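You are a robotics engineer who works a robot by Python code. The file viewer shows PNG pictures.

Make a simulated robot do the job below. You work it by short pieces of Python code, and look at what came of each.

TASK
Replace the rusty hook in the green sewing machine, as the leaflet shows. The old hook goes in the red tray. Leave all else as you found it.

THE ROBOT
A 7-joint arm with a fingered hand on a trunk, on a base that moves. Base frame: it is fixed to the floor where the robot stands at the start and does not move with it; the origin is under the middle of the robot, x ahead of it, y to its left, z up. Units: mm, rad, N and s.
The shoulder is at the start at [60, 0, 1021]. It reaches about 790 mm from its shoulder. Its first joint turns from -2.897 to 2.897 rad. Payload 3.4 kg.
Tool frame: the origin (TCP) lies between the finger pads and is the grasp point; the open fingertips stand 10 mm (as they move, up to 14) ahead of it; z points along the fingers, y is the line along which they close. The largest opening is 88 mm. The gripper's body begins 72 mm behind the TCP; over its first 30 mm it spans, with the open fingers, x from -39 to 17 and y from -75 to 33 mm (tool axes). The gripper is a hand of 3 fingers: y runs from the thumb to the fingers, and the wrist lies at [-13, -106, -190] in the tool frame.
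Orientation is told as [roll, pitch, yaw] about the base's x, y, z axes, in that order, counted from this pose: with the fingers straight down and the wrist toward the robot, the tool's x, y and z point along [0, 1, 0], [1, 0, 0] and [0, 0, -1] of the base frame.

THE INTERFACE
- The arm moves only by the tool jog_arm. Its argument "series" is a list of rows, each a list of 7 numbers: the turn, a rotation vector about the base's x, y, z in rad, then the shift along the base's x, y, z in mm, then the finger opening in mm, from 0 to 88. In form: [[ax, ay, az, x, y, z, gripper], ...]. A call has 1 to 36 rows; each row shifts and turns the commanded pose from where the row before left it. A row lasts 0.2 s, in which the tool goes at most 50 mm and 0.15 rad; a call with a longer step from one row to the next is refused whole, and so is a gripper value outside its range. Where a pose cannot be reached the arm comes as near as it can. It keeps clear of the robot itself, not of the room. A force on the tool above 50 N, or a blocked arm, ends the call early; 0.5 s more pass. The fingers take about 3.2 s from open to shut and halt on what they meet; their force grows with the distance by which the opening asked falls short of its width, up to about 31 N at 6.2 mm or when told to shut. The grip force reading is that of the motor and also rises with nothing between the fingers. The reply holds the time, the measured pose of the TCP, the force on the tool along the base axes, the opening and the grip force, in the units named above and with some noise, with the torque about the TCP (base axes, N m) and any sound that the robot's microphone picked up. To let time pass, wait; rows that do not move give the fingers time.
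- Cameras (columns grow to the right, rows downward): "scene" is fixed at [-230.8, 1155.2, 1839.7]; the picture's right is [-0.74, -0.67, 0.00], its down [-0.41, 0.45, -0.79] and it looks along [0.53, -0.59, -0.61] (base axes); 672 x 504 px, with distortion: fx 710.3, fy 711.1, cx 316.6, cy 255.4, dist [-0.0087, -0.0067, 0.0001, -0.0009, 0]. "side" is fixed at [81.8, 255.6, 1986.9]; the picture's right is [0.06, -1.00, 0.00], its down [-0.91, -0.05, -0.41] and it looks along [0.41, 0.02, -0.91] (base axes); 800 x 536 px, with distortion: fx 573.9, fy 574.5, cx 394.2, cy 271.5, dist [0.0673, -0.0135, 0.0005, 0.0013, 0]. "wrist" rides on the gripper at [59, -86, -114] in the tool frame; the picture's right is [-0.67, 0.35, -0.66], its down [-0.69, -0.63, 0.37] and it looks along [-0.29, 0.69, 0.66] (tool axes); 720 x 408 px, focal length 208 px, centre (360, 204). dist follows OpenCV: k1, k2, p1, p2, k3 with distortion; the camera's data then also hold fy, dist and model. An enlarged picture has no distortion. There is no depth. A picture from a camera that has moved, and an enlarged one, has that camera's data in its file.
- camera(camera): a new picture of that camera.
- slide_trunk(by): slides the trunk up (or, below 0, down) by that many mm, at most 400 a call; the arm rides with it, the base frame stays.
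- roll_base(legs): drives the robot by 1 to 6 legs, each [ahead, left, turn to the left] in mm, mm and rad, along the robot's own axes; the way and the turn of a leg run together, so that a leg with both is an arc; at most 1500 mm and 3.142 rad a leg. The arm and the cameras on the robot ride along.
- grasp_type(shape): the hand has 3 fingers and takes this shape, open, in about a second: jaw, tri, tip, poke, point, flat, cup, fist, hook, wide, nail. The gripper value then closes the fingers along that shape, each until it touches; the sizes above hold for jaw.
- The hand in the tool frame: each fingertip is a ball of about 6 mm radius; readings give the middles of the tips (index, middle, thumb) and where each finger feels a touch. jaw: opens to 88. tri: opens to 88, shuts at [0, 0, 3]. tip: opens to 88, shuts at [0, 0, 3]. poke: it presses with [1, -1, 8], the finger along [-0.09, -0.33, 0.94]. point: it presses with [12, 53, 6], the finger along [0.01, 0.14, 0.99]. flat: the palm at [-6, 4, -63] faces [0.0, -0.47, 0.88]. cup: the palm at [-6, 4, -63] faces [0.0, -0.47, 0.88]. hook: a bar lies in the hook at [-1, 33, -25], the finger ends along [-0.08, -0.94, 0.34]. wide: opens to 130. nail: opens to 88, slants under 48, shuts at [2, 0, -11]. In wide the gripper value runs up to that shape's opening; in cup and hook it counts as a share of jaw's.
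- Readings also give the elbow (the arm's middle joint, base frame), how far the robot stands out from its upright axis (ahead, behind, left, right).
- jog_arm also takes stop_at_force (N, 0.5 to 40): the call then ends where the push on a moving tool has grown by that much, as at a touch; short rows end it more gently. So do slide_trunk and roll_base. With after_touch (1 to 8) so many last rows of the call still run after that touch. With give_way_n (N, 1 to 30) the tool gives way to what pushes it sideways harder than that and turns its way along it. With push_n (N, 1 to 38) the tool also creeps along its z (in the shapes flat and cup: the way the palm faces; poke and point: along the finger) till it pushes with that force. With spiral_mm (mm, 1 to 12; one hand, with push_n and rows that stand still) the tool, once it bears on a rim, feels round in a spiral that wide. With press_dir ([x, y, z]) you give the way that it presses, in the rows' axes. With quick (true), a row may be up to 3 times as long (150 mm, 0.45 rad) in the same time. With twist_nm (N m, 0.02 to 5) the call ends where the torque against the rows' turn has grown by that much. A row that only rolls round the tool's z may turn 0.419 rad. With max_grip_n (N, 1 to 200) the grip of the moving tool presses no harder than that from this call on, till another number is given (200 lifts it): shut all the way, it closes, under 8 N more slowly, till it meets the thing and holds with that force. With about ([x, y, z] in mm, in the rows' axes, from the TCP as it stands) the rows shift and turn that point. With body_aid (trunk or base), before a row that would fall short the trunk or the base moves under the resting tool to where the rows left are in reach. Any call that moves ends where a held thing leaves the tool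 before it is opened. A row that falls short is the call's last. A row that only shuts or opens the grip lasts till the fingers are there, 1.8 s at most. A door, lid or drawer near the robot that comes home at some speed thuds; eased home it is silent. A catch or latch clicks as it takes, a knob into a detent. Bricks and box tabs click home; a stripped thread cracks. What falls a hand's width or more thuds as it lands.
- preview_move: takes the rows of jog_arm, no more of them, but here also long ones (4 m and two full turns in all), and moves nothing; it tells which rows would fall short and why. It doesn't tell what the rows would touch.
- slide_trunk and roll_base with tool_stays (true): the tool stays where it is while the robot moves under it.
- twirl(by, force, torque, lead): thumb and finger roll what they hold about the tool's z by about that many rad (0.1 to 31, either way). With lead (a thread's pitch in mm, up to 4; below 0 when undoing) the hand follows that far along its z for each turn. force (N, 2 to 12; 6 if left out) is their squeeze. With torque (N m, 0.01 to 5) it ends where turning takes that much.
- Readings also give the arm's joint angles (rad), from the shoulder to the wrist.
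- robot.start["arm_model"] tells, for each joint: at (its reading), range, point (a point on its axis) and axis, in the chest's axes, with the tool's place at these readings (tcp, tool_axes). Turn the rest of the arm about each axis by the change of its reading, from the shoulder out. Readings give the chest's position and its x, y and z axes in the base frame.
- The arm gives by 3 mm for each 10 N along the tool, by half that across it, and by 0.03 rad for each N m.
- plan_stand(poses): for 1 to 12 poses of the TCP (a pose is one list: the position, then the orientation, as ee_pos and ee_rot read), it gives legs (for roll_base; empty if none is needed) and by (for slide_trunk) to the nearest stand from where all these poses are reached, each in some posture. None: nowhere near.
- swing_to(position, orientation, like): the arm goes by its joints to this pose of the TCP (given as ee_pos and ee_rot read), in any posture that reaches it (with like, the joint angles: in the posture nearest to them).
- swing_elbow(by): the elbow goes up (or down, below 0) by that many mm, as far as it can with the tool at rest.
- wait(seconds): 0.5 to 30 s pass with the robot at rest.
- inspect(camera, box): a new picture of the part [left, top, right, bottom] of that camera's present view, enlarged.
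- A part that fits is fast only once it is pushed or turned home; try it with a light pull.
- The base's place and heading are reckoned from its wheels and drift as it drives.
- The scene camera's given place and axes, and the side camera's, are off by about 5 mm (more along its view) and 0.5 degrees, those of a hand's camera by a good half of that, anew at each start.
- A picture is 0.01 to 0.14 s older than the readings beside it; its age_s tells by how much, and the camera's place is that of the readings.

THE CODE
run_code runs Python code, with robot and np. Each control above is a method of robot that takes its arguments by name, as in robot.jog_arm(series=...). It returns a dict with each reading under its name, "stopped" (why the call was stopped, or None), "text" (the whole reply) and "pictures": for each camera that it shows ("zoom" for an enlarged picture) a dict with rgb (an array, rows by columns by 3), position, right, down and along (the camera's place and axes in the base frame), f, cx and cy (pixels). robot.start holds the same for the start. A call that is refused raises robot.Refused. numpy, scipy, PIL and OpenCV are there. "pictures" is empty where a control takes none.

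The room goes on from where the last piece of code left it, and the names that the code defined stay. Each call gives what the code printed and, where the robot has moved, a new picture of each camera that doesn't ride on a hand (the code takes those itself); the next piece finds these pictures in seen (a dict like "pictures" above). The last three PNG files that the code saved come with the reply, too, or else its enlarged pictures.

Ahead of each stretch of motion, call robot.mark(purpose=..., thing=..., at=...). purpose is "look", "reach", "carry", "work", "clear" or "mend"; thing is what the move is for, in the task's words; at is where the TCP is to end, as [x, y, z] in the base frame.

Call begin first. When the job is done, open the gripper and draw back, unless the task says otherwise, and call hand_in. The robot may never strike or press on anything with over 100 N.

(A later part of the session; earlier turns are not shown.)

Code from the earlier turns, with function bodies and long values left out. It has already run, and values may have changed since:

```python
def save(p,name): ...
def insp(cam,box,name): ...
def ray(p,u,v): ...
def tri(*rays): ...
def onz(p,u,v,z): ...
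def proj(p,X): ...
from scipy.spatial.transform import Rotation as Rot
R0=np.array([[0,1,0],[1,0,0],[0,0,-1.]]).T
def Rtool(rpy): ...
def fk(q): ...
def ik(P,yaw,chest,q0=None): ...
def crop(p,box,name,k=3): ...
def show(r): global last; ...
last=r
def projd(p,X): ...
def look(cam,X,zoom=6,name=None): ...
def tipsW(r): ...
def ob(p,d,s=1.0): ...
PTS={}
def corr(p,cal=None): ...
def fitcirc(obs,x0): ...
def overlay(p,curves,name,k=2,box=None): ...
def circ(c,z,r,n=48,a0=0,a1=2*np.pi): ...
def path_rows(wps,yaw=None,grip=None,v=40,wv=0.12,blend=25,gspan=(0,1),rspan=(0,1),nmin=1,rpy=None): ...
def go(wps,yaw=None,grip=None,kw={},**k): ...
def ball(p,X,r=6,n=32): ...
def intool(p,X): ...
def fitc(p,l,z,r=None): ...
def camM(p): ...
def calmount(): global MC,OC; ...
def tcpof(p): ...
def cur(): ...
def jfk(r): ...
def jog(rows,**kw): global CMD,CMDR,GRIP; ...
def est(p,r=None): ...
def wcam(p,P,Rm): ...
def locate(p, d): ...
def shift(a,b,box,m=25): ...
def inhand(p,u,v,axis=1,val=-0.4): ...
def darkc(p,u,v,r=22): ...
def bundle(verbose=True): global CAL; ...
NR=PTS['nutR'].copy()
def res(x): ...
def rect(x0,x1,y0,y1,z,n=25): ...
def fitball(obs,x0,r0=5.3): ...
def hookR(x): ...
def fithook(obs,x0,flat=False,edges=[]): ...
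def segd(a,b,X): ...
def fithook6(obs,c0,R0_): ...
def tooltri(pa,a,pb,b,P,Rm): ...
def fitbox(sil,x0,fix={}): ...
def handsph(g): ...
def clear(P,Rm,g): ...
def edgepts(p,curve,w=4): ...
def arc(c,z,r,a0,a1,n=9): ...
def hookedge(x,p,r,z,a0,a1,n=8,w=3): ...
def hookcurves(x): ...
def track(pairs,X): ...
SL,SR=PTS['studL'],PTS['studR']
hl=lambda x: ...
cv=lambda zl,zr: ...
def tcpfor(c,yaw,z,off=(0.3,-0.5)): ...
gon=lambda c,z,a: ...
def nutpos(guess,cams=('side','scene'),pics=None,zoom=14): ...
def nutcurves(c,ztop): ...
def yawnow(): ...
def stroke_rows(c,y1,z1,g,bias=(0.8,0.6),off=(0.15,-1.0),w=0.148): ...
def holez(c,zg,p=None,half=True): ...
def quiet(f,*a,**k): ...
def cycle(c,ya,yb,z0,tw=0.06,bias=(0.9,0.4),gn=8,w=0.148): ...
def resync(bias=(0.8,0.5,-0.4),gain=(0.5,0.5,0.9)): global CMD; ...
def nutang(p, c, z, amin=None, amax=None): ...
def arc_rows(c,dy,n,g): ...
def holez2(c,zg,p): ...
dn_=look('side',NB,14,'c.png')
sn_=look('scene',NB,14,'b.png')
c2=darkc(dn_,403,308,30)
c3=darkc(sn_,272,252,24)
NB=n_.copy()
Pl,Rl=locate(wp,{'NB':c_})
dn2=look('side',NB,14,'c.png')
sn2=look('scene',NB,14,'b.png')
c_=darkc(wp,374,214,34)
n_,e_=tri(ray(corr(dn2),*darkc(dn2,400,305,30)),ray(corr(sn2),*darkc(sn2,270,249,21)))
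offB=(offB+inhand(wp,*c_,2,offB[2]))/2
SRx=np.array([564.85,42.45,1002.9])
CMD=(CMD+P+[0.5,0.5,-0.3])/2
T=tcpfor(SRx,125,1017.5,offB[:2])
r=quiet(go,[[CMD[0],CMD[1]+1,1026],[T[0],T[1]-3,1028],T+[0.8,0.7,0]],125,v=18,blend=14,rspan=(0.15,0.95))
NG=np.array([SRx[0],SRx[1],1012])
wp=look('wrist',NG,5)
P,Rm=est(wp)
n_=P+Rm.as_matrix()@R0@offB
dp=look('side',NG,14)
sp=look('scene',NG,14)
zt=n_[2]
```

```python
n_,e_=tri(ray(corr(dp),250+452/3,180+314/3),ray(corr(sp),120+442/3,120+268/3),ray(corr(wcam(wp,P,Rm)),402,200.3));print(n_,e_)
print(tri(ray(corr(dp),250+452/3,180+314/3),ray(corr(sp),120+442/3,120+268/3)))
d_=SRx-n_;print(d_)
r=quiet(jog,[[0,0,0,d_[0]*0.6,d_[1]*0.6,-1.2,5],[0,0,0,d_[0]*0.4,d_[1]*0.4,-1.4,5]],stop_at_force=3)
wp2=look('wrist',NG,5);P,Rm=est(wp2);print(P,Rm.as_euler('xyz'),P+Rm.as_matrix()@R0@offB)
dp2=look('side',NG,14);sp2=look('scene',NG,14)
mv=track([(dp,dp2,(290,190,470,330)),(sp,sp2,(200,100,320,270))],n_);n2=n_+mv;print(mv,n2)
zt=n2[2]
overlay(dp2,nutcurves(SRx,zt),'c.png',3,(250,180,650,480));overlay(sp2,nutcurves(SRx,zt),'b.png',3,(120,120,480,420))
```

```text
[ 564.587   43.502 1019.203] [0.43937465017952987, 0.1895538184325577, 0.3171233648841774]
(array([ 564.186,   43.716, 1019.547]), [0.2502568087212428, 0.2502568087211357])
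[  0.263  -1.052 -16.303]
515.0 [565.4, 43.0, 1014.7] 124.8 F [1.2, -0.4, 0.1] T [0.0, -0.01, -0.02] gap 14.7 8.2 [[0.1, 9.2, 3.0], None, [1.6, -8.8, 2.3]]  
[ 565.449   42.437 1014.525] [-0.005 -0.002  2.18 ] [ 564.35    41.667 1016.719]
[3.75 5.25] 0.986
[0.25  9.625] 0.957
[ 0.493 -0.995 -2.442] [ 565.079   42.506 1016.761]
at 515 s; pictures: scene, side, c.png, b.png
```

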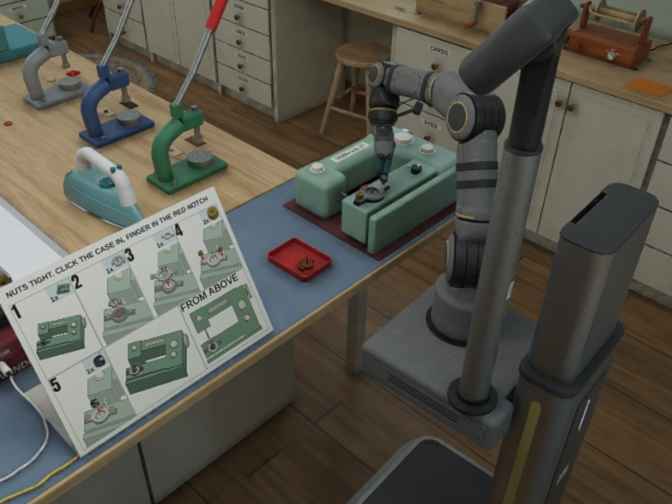

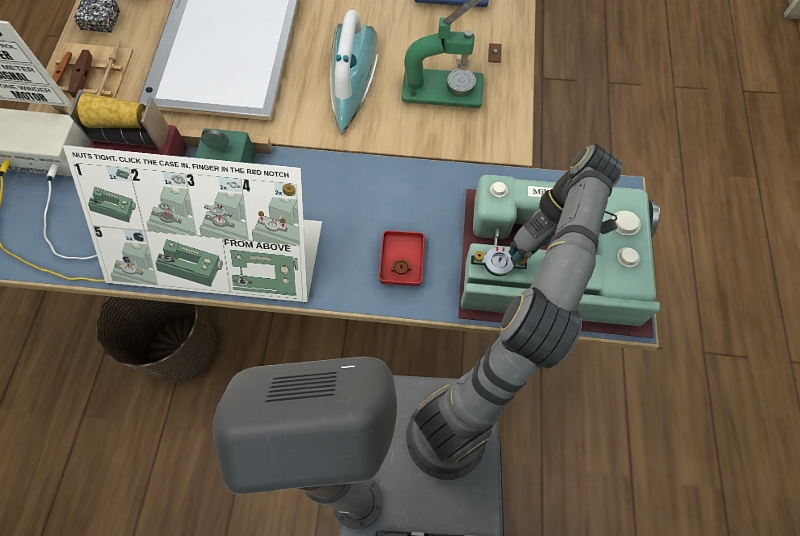

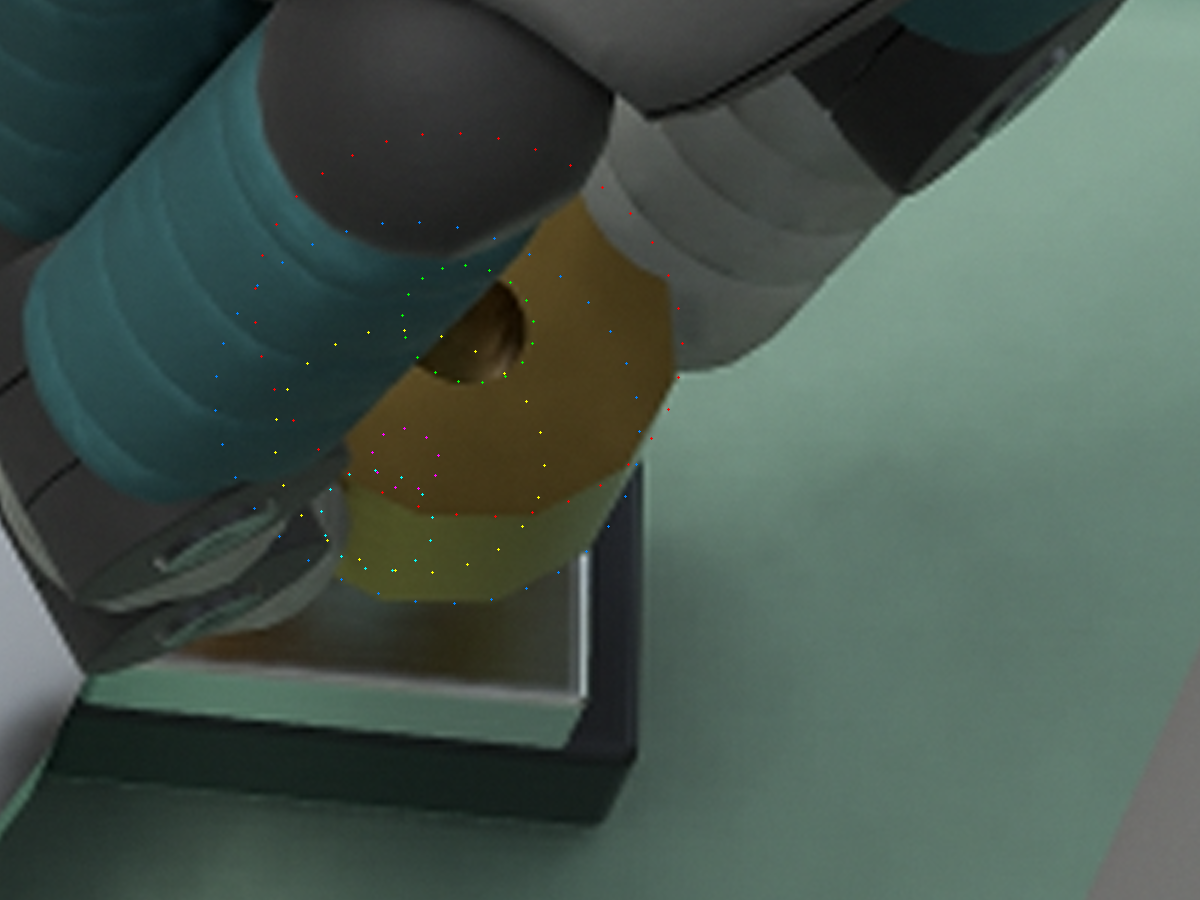

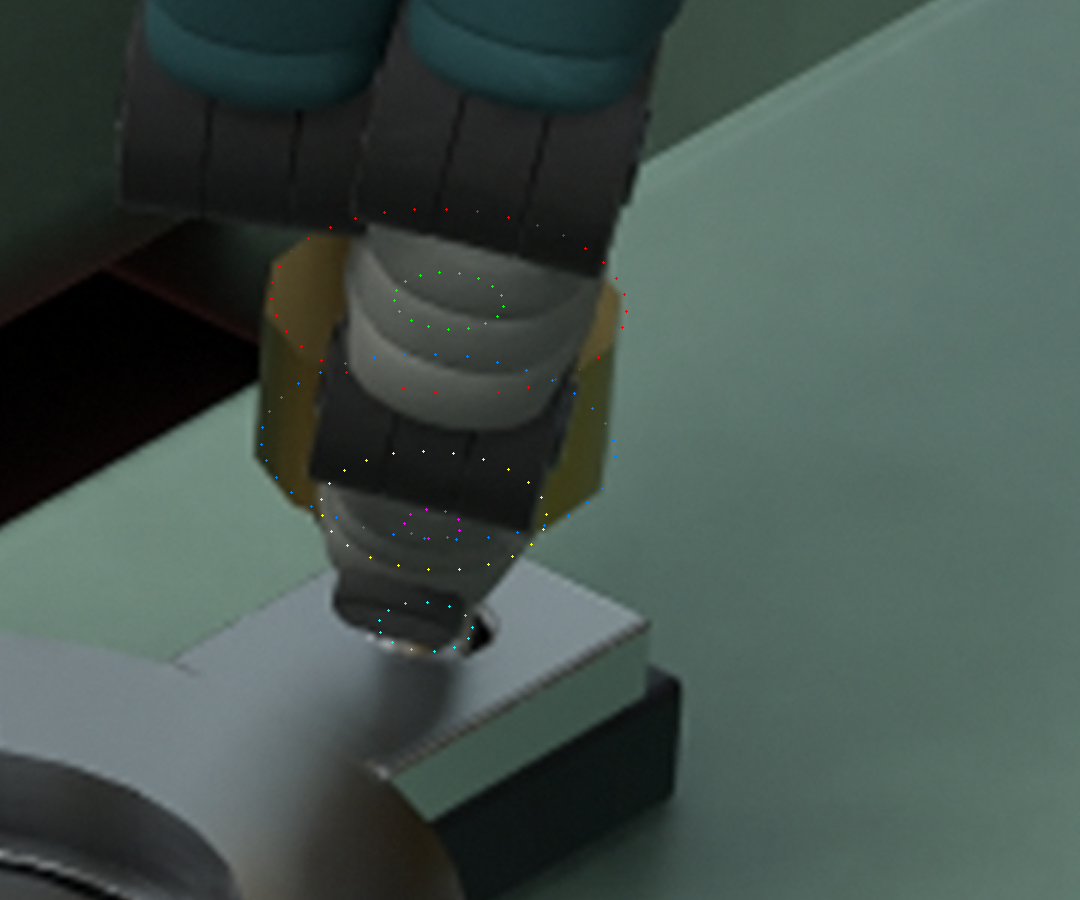

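```python
C0=CMD.copy()
r=quiet(jog,[[0,0,0,-0.1,-0.2,-1,5]]+[[0,0,0,0,0,-1.0,5]]*6,stop_at_force=2.5)
wp3=look('wrist',NG,5);P,Rm=est(wp3);print(C0,P,Rm.as_euler('xyz'),P+Rm.as_matrix()@R0@offB)
dp3=look('side',NG,14);sp3=look('scene',NG,14)
mv=track([(dp2,dp3,(290,195,470,335)),(sp2,sp3,(200,110,320,270))],n2);print(mv,n2+mv)
zt=(n2+mv)[2]
overlay(dp3,nutcurves(SRx,zt),'c.png',3,(250,180,650,480));overlay(sp3,nutcurves(SRx,zt),'b.png',3,(120,120,480,420));save(wp3,'a.png')
```

```text
516.6 [566.4, 43.2, 1010.8] 124.8 F [-1.4, 1.8, -2.7] T [0.01, 0.0, -0.02] gap 14.8 8.2 [[-0.2, 9.1, 3.2], None, [1.3, -7.5, 2.7]]  stopped in row 6: the force on the tool changed by as much as was asked; the commanded pose now lies on the row's line, as far along as the tool got
[ 567.004   42.861 1014.9  ] [ 565.89    42.698 1010.481] [-0.005 -0.002  2.18 ] [ 564.792   41.927 1012.676]
[-3.875 16.625] 0.94
[ 0.5   24.125] 0.866
[-0.184 -0.399 -4.585] [ 564.895   42.107 1012.177]
at 517 s; pictures: scene, side, c.png, b.png, a.png
```

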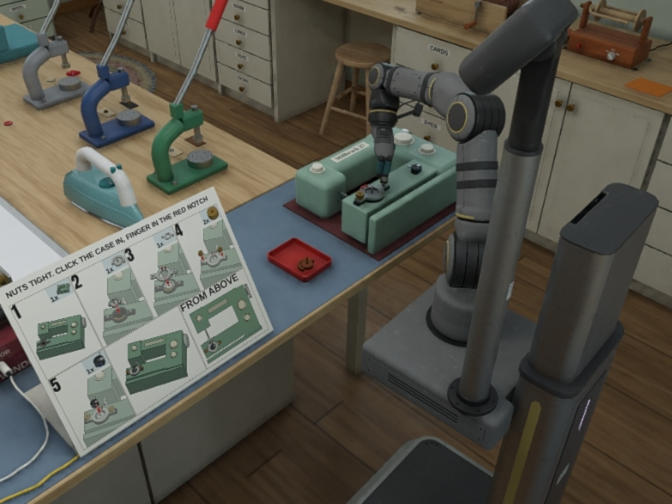

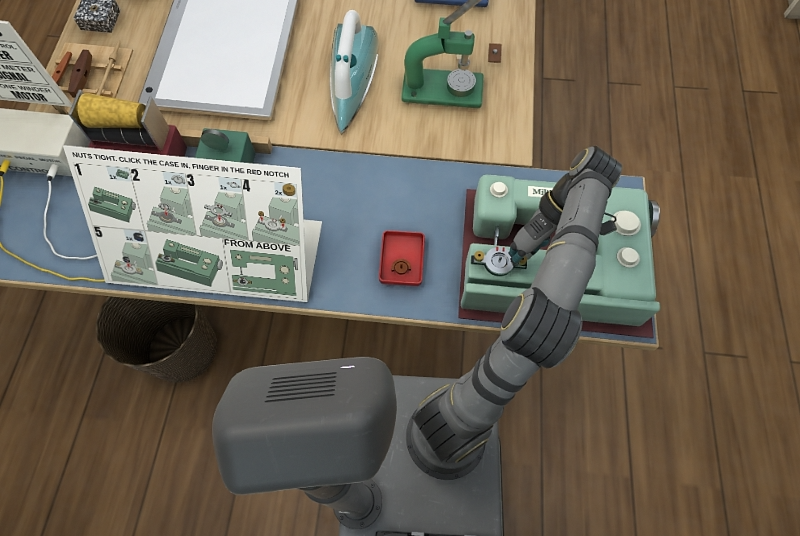

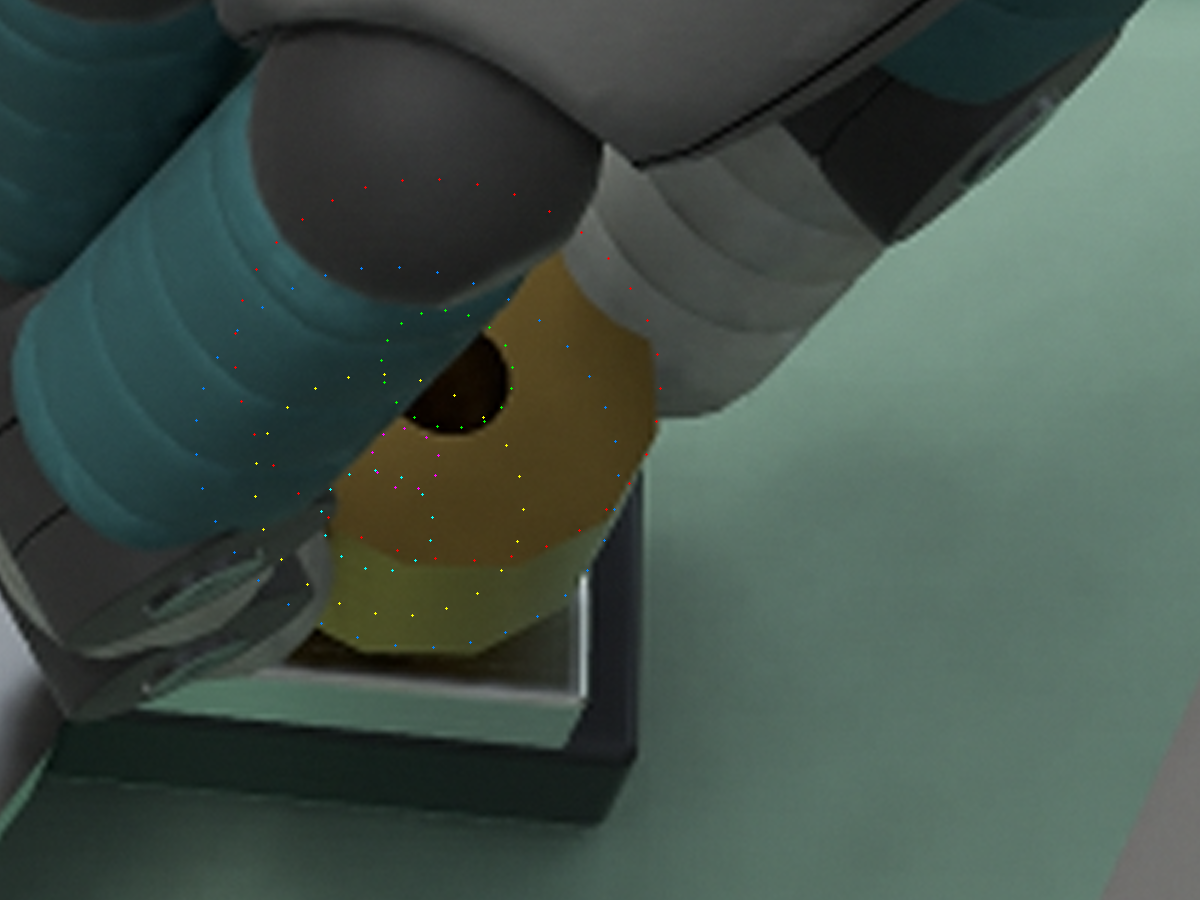

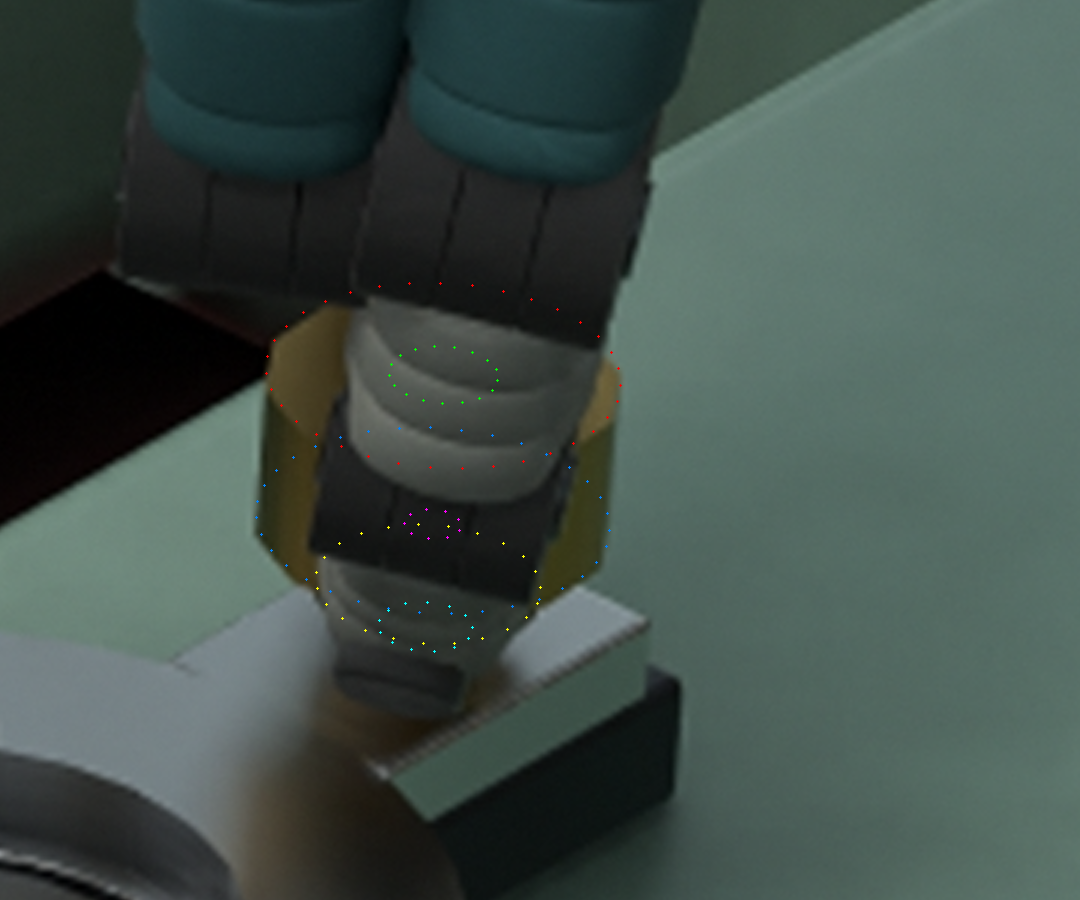

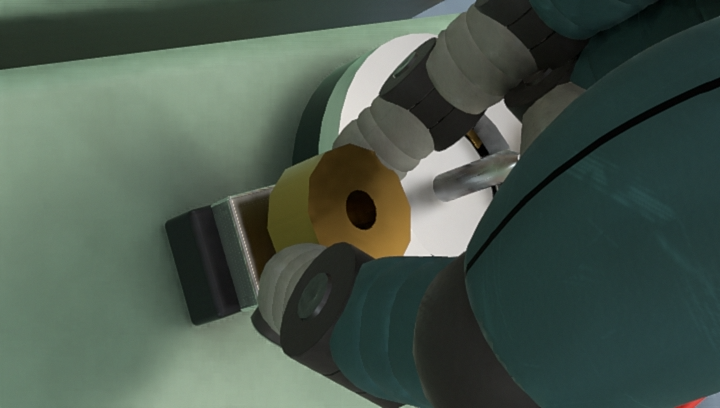

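```python
CMD[2]=1009.9
SRx=np.array([564.75,42.35,1002.9])
robot.mark(purpose="work",thing="right nut",at=[565.5,42.7,1008.8])
rows=stroke_rows(SRx,-25,1009.1,5,bias=(0.9,0.1),off=(0.8,-0.4))
print(robot.preview_move(series=rows)['text'].split('\n')[0])
r=quiet(jog,rows,twist_nm=0.1)
zR,sp5=holez(SRx,1011.5);print('nut top',zR,r['chest position']);resync(gain=(0,0,0))
wp5=look('wrist',NG,5,'a.png');overlay(sp5,nutcurves(SRx,zR),'b.png',3,(120,120,480,420))
```

```text
every row is in reach
520.9 [564.1, 42.1, 1011.2] -24.8 F [0.7, 2.0, -2.4] T [0.01, 0.0, 0.05] gap 13.9 8.2 [[-0.2, 8.5, 2.3], None, [1.2, -8.9, 2.8]]  
nut top 1011.4349568780428 [194.7, 168.7, 1020.1]
  est [ 564.55   41.58 1010.91] drift [-0.33  0.53  1.41]
at 521 s; pictures: scene, side, a.png, b.png
```

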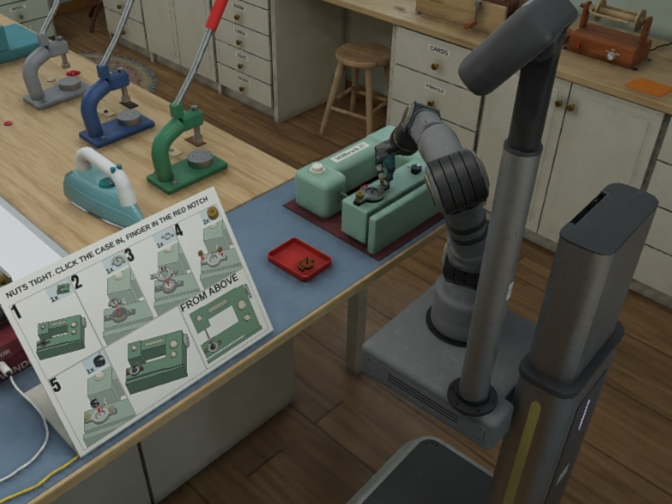

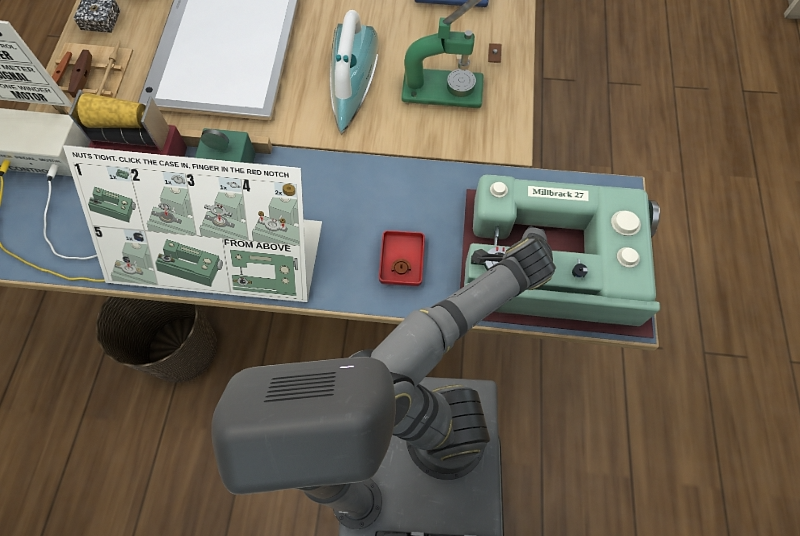

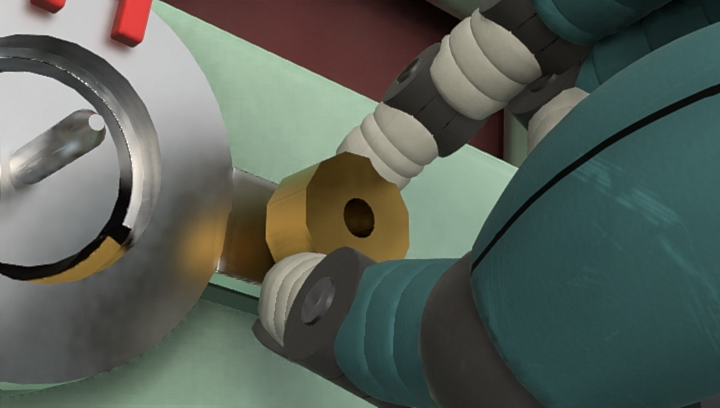

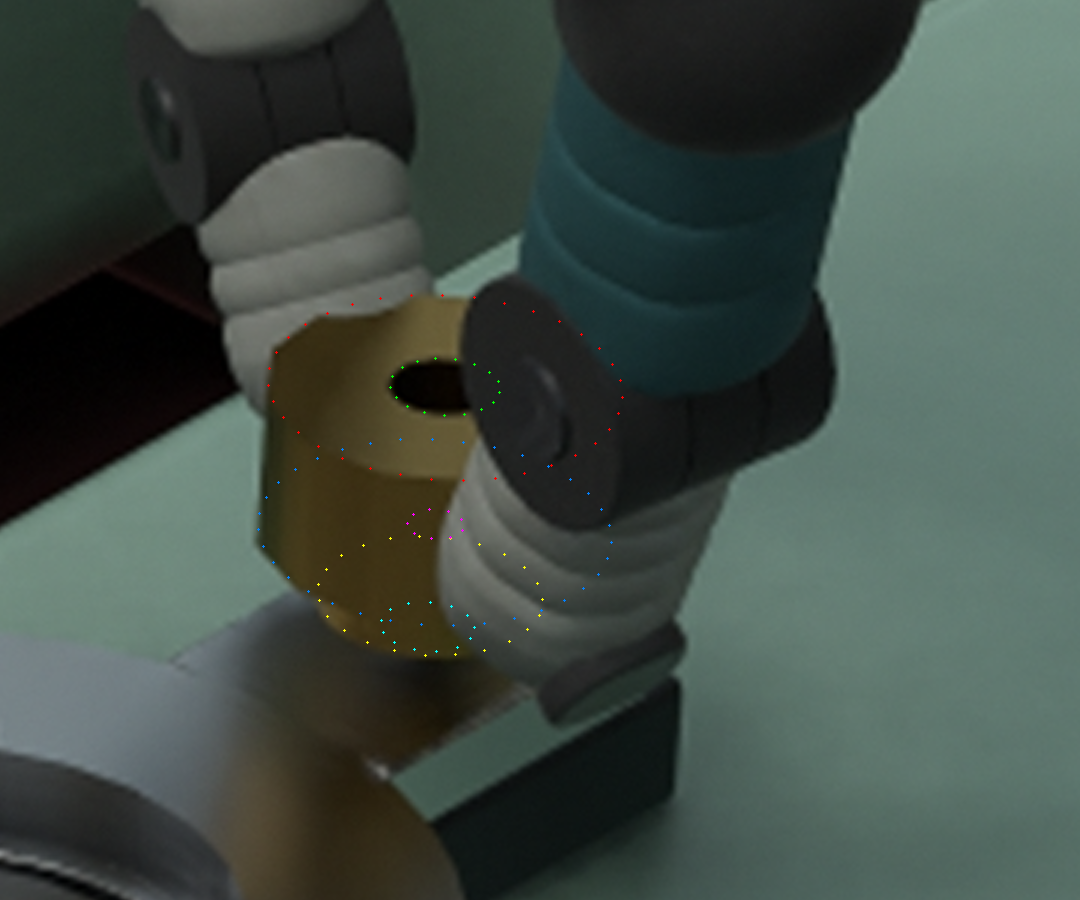

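```python
def drift(bias=(0.8,0.5,-0.4)):
    w_=robot.camera(camera='wrist')['pictures']['wrist'];w_['cam']='wrist'
    for k in ('position','right','down','along'): w_[k]=np.array(w_[k],float)
    P,Rm=est(w_);e=P+bias-CMD;print('  est',P.round(2),'drift',e.round(2));return e
def cycle2(c,ya,yb,z0,tw=0.08,gn=8,w=0.148,bias=(0.8,0.5)):
    global CMD,PEND
    CMD=CMD+PEND;PEND=np.zeros(3)
    r=quiet(jog,[[0,0,0,0,0,0,27]]+stroke_rows(c,ya,z0,27,bias,off=(0.4,-0.7)))
    if r['stopped']: return r
    PEND=drift()*[0.5,0.5,0.8]
    return quiet(jog,[[0,0,0,0,0,0,5]]+stroke_rows(c,yb,z0-0.8*(ya-yb)/360,5,bias,off=(0.4,-0.7),w=w),twist_nm=tw,max_grip_n=gn)
PEND=np.array([-0.2,0.2,1.3])
for k in range(3):
    r=cycle2(SRx,125,-25,max(zR-1.5,1008.7))
    zR,sp5=holez(SRx,zR-0.3);print('nut top',zR)
    if r['stopped']: break
wp5=look('wrist',NG,5,'a.png');overlay(sp5,nutcurves(SRx,zR),'b.png',3,(120,120,480,420))
```

```text
526.4 [563.8, 44.8, 1012.3] 125.0 F [0.3, -0.1, 0.3] T [0.0, 0.02, 0.0] gap 25.3 0.2 None  
  est [ 564.66   44.06 1012.04] drift [-0.02  0.91  1.71]
531.5 [564.9, 41.4, 1010.7] -24.9 F [2.7, -0.9, 0.1] T [-0.02, -0.02, 0.02] gap 11.1 8.3 [[0.4, 8.2, 4.4], None, [1.1, -9.8, 1.8]]  
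nut top 1011.1256623944699
536.8 [564.6, 43.6, 1010.3] 125.0 F [-0.1, 0.3, -0.4] T [0.0, 0.02, 0.01] gap 27.8 0.1 None  
  est [ 565.22   43.49 1009.4 ] drift [ 0.55  0.33 -0.62]
541.8 [565.0, 42.6, 1009.1] -25.2 F [-1.0, 1.3, 0.0] T [-0.03, -0.02, 0.02] gap 18.0 8.2 [[0.6, 7.3, 2.2], None, [-1.8, -10.0, 2.3]]  
nut top 1010.8163657000449
547.1 [563.8, 42.1, 1009.0] 125.0 F [-0.4, 0.1, -1.2] T [0.01, -0.01, -0.03] gap 28.0 0.1 None  
  est [ 564.58   42.01 1008.55] drift [-0.09 -1.15 -1.16]
552.0 [564.3, 42.0, 1009.3] -24.9 F [-1.0, -0.1, -0.8] T [-0.01, 0.02, 0.01] gap 18.0 3.9 [[0.6, 9.2, 3.4], None, [-0.2, -9.7, 2.2]]  
nut top 1010.5163657000452
at 552 s; pictures: scene, side, a.png, b.png
```

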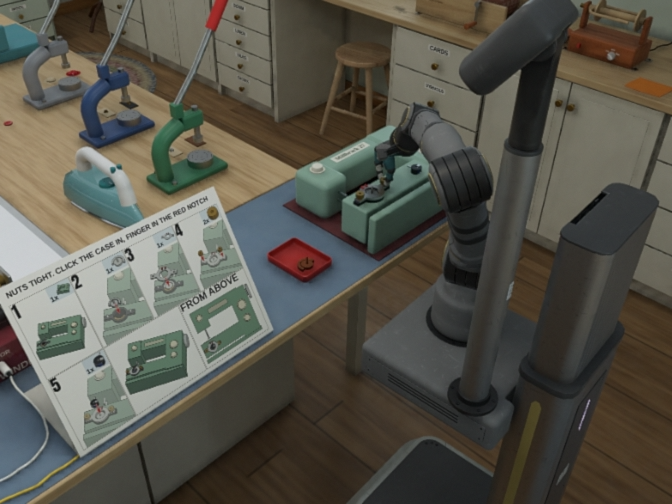

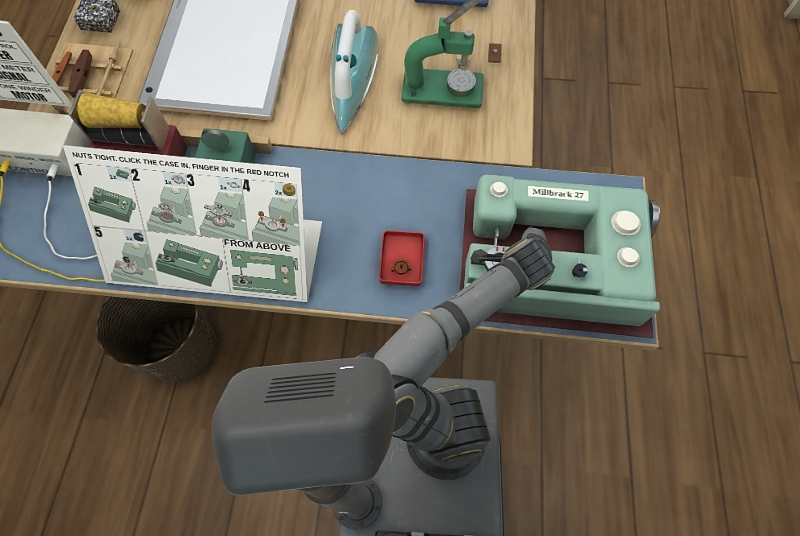

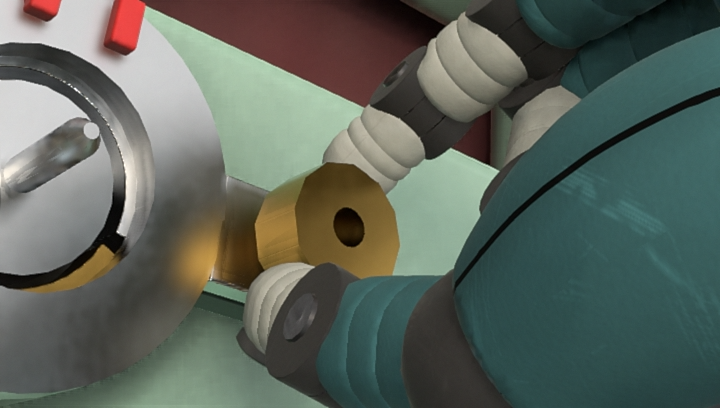

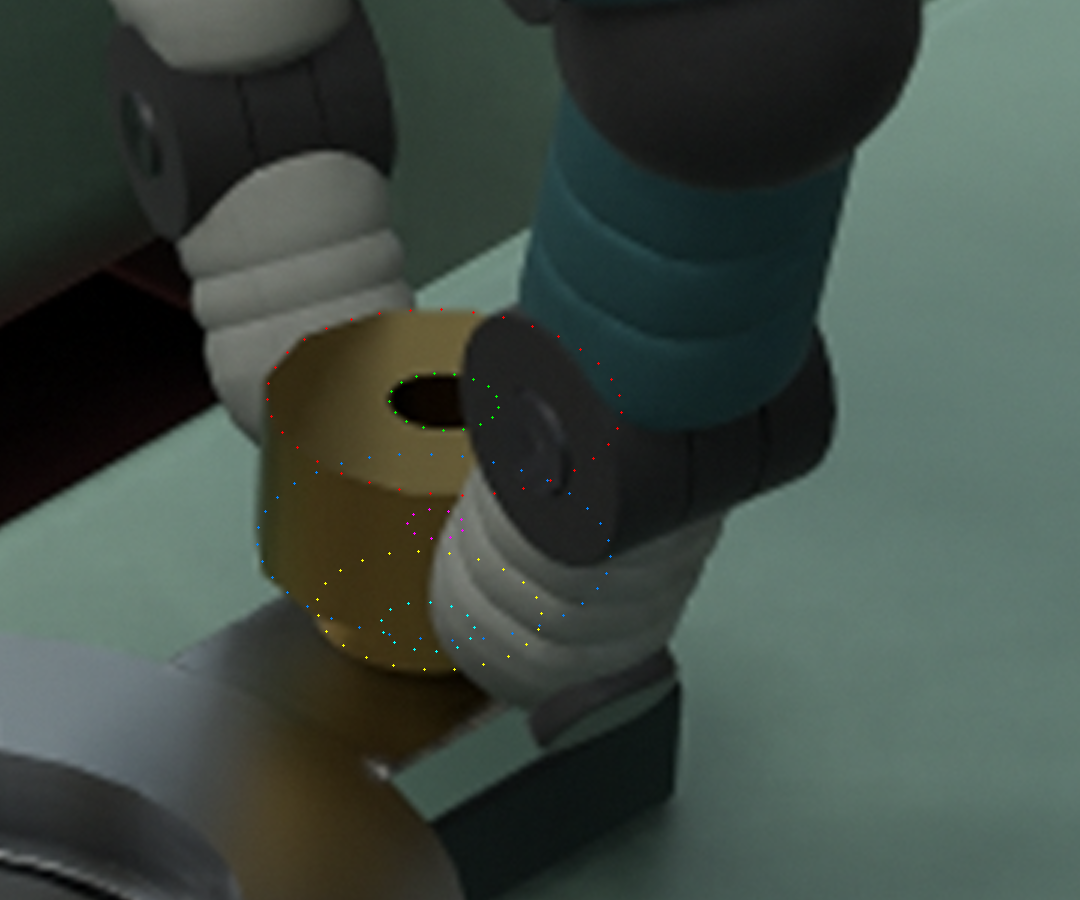

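```python
for k in range(3):
    r=cycle2(SRx,132,-32,max(zR-1.5,1008.8),gn=9)
    zR,sp5=holez(SRx,zR-0.33);print('nut top',zR)
    if r['stopped']: break
wp5=look('wrist',NG,5,'a.png');overlay(sp5,nutcurves(SRx,zR),'b.png',3,(120,120,480,420))
```

```text
557.4 [564.8, 43.8, 1011.4] 131.7 F [0.6, 0.0, 0.2] T [0.01, -0.02, -0.02] gap 28.0 0.0 None  
  est [ 564.78   43.49 1010.78] drift [0.2  0.35 1.36]
562.7 [564.3, 41.6, 1011.4] -32.3 F [-0.6, -3.5, 0.0] T [-0.06, -0.01, 0.04] gap 14.5 9.1 [[1.0, 8.6, 3.6], None, [0.0, -8.6, 1.4]]  
nut top 1010.456102384544
568.3 [564.0, 44.1, 1011.6] 132.1 F [0.1, -0.1, 0.1] T [0.02, 0.0, 0.0] gap 27.4 0.1 None  
  est [ 564.95   44.19 1011.04] drift [0.37 1.05 1.69]
573.7 [564.5, 41.5, 1011.5] -31.8 F [-1.5, -0.4, -0.3] T [0.03, 0.01, 0.01] gap 16.7 4.1 [[-0.7, 8.9, 3.2], None, [1.3, -9.1, 2.3]]  
nut top 1009.8563532038986
579.4 [564.7, 43.0, 1009.1] 132.1 F [0.2, -0.1, -0.2] T [-0.01, 0.0, 0.01] gap 26.8 0.0 None  
  est [ 564.84   42.89 1008.77] drift [ 0.26 -0.25 -0.43]
584.8 [563.8, 42.0, 1009.1] -31.7 F [-0.5, 0.9, 0.0] T [-0.04, 0.02, 0.03] gap 13.0 8.8 [[1.5, 8.8, 3.0], None, [-0.3, -8.6, 2.6]]  
nut top 1009.7683088093
at 585 s; pictures: scene, side, a.png, b.png
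```

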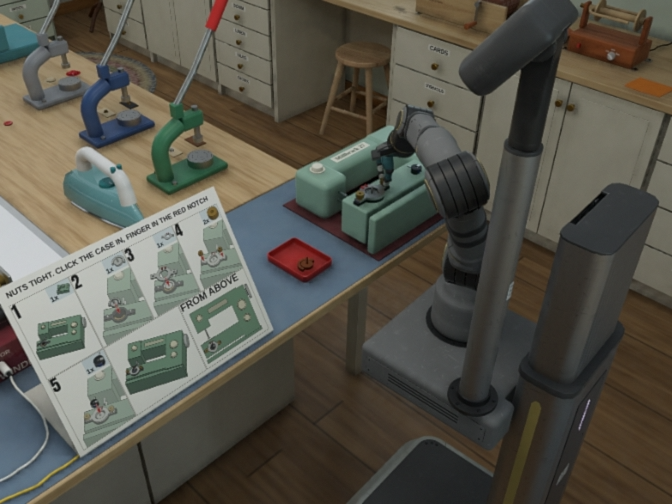

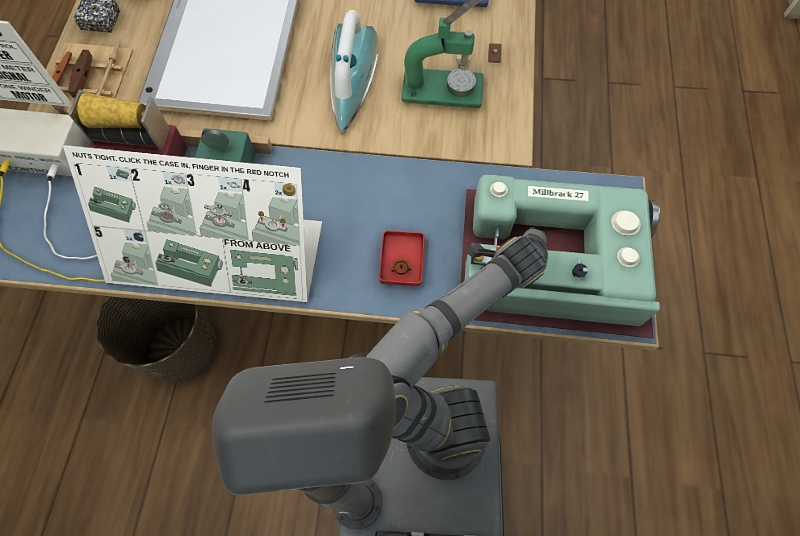

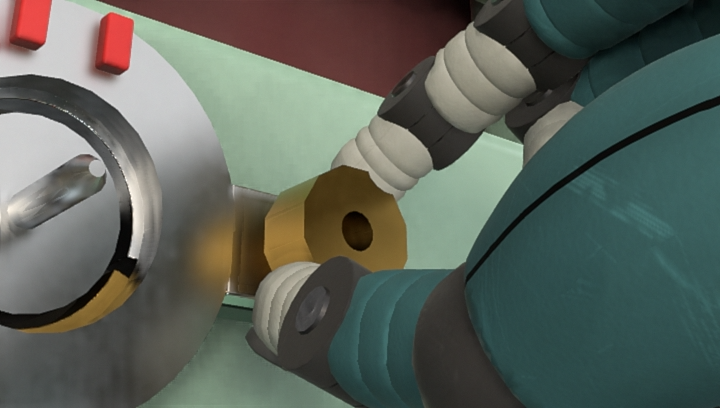

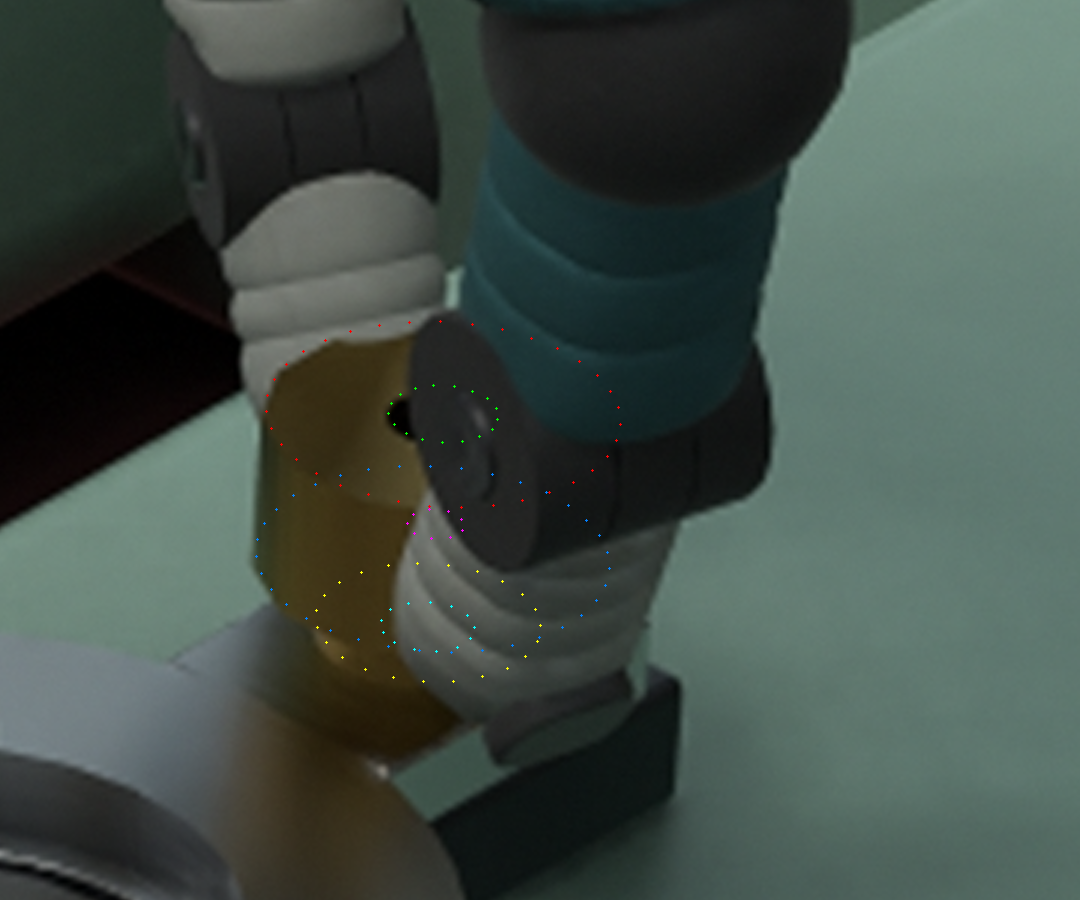

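```python
r=cycle2(SRx,132,-32,1008.6,gn=14,w=0.095,tw=0.08)
print(r['text'])
wp5=look('wrist',NG,5,'a.png');dp5=look('side',NG,14,'c.png');sp5=look('scene',NG,14)
overlay(sp5,nutcurves(SRx,1009.25),'b.png',3,(120,120,480,420))
```

```text
590.4 [564.9, 43.3, 1009.0] 132.1 F [-0.1, 0.3, 0.5] T [0.02, -0.01, 0.05] gap 27.7 0.0 None  
  est [ 565.06   42.78 1009.03] drift [ 0.48 -0.36  0.03]
597.8 [564.5, 41.8, 1009.6] -2.5 F [-1.1, 1.5, -1.3] T [-0.01, -0.01, 0.09] gap 16.2 14.9 [[0.0, 8.8, 1.5], None, [0.7, -8.4, 1.4]]  stopped in row 28: the torque grew by the amount asked; the commanded pose is now the measured one
clock: 597.8
ee_pos: [564.5, 41.8, 1009.6]
ee_rot: [0.004, -0.005, -0.043]
force: [-1.1, 1.5, -1.3]
torque: [-0.01, -0.01, 0.09]
finger_gap: 16.2
gripper_force: 14.9
shape: tip
fingertips: [[1.2, 11.9, 2.1], [-6.5, -1.2, -49.5], [0.4, -12.2, 2.0]]
touch: [[0.0, 8.8, 1.5], -, [0.7, -8.4, 1.4]]
joint angles: [1.047, -0.384, 0.379, 2.288, 0.737, 0.778, -1.025]
elbow: [233.5, 232.2, 1276.0]
joints allow a turn about the tool's z of: [3.665, -2.967]
trunk travel left (down, up): [-494.0, 96.0]
robot x, y, heading: [193.5, 172.9, 0.006]
stands out: [406.0, 273.0, 264.0, 280.0]
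chest position: [194.2, 168.4, 1020.5]
chest axes: [[1.0, 0.0066, 0.0008], [-0.0066, 1.0, -0.0005], [-0.0008, 0.0005, 1.0]]
stopped in row 28: the torque grew by the amount asked; the commanded pose is now the measured one
at 598 s; pictures: scene, side, a.png, c.png, b.png
```

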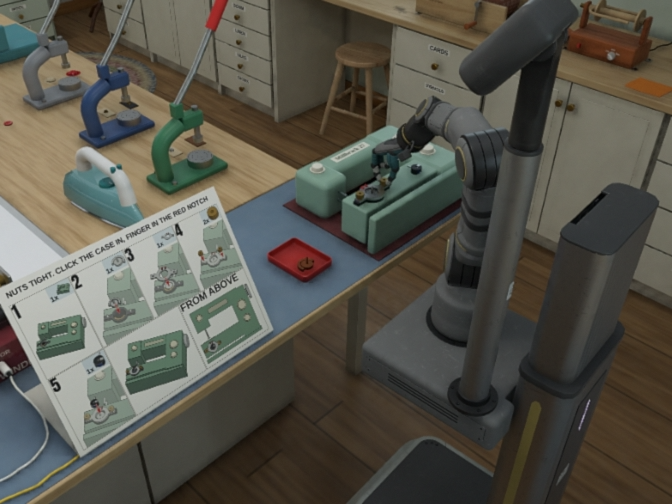

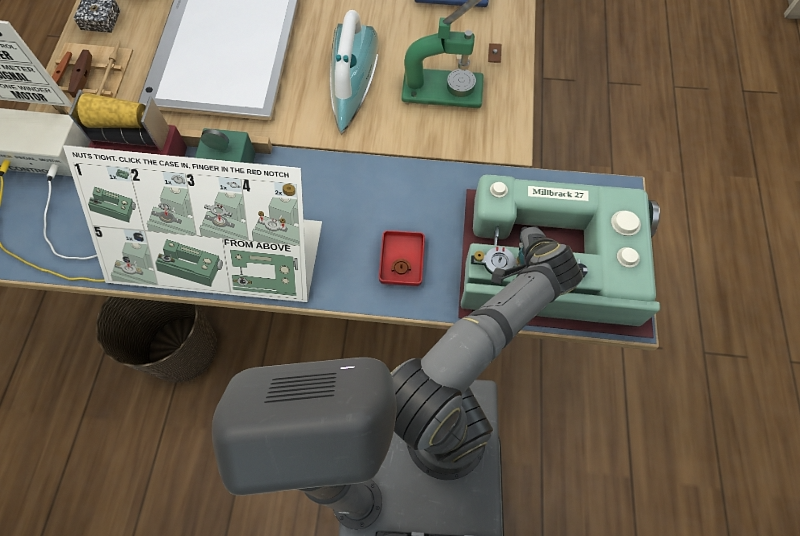

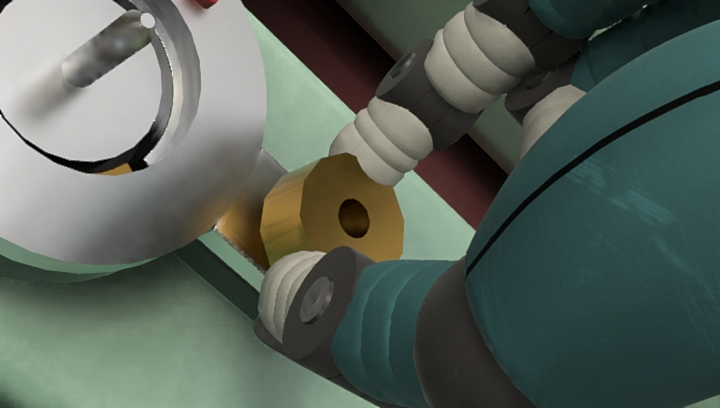

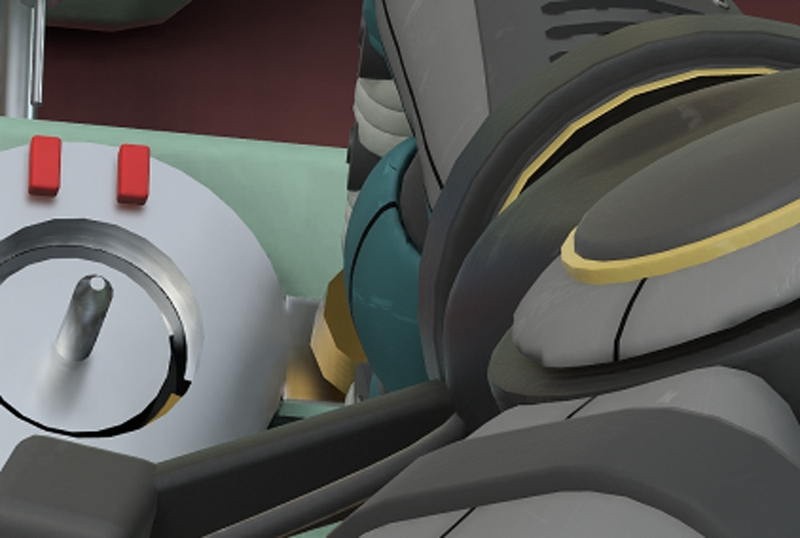

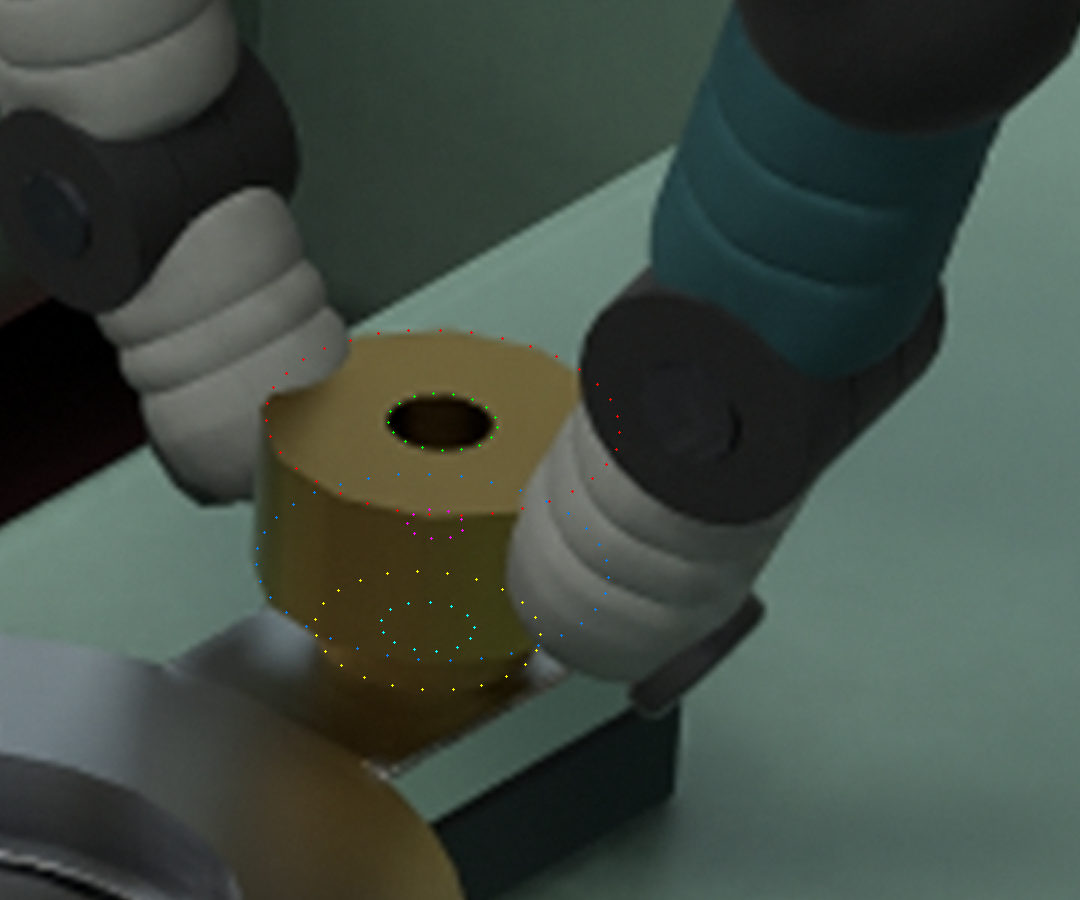

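```python
CMD=np.array(last['ee_pos']);CMDR=Rot.from_euler('xyz',[0,0,last['ee_rot'][2]]);GRIP=5
print('before',holez2(SR,1009.2,look('scene',NR,8)),nutang(sp5,SRx,1009.2,[70,250],[150,330]))
r=quiet(jog,arc_rows(SRx,-18,5,5),twist_nm=0.06,max_grip_n=16)
print(r['text'])
sp5=look('scene',NG,14)
print('after',holez2(SR,1009.2,look('scene',NR,8)),nutang(sp5,SRx,1009.2,[70,260],[130,320]))
save(sp5,'b.png')
KC=np.array([555,-68.5,997]);sK_=look('scene',KC,14,'a.png');dK_=look('side',KC,14,'c.png')
```

```text
before (np.float64(1009.237), np.float64(0.11)) ((np.float64(0.06983210719495535), np.float64(4.0)), np.float64(0.15754100302396654))
599.6 [565.2, 44.0, 1007.8] -20.3 F [0.6, 1.0, 0.5] T [-0.01, 0.03, 0.16] gap 15.7 16.3 [[0.1, 8.9, 2.1], None, [0.2, -10.0, 1.6]]  
clock: 599.6
ee_pos: [565.2, 44.0, 1007.8]
ee_rot: [0.002, -0.008, -0.354]
force: [0.6, 1.0, 0.5]
torque: [-0.01, 0.03, 0.16]
finger_gap: 15.7
gripper_force: 16.3
shape: tip
fingertips: [[-0.4, 11.6, 1.6], [-6.5, -1.2, -49.5], [-0.5, -13.2, 2.5]]
touch: [[0.1, 8.9, 2.1], -, [0.2, -10.0, 1.6]]
joint angles: [1.147, -0.503, 0.541, 2.339, 0.642, 0.672, -0.611]
elbow: [230.4, 268.2, 1261.4]
joints allow a turn about the tool's z of: [3.316, -3.142]
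trunk travel left (down, up): [-494.0, 96.0]
robot x, y, heading: [193.5, 172.9, 0.006]
stands out: [407.0, 273.0, 264.0, 280.0]
chest position: [194.4, 168.7, 1020.5]
chest axes: [[1.0, 0.0066, 0.0006], [-0.0066, 1.0, -0.0008], [-0.0006, 0.0007, 1.0]]
after (np.float64(1009.213), np.float64(0.1)) ((np.float64(0.11984597397384178), np.float64(19.5)), np.float64(0.18613434096095496))
at 600 s; pictures: scene, side, b.png, a.png, c.png
```

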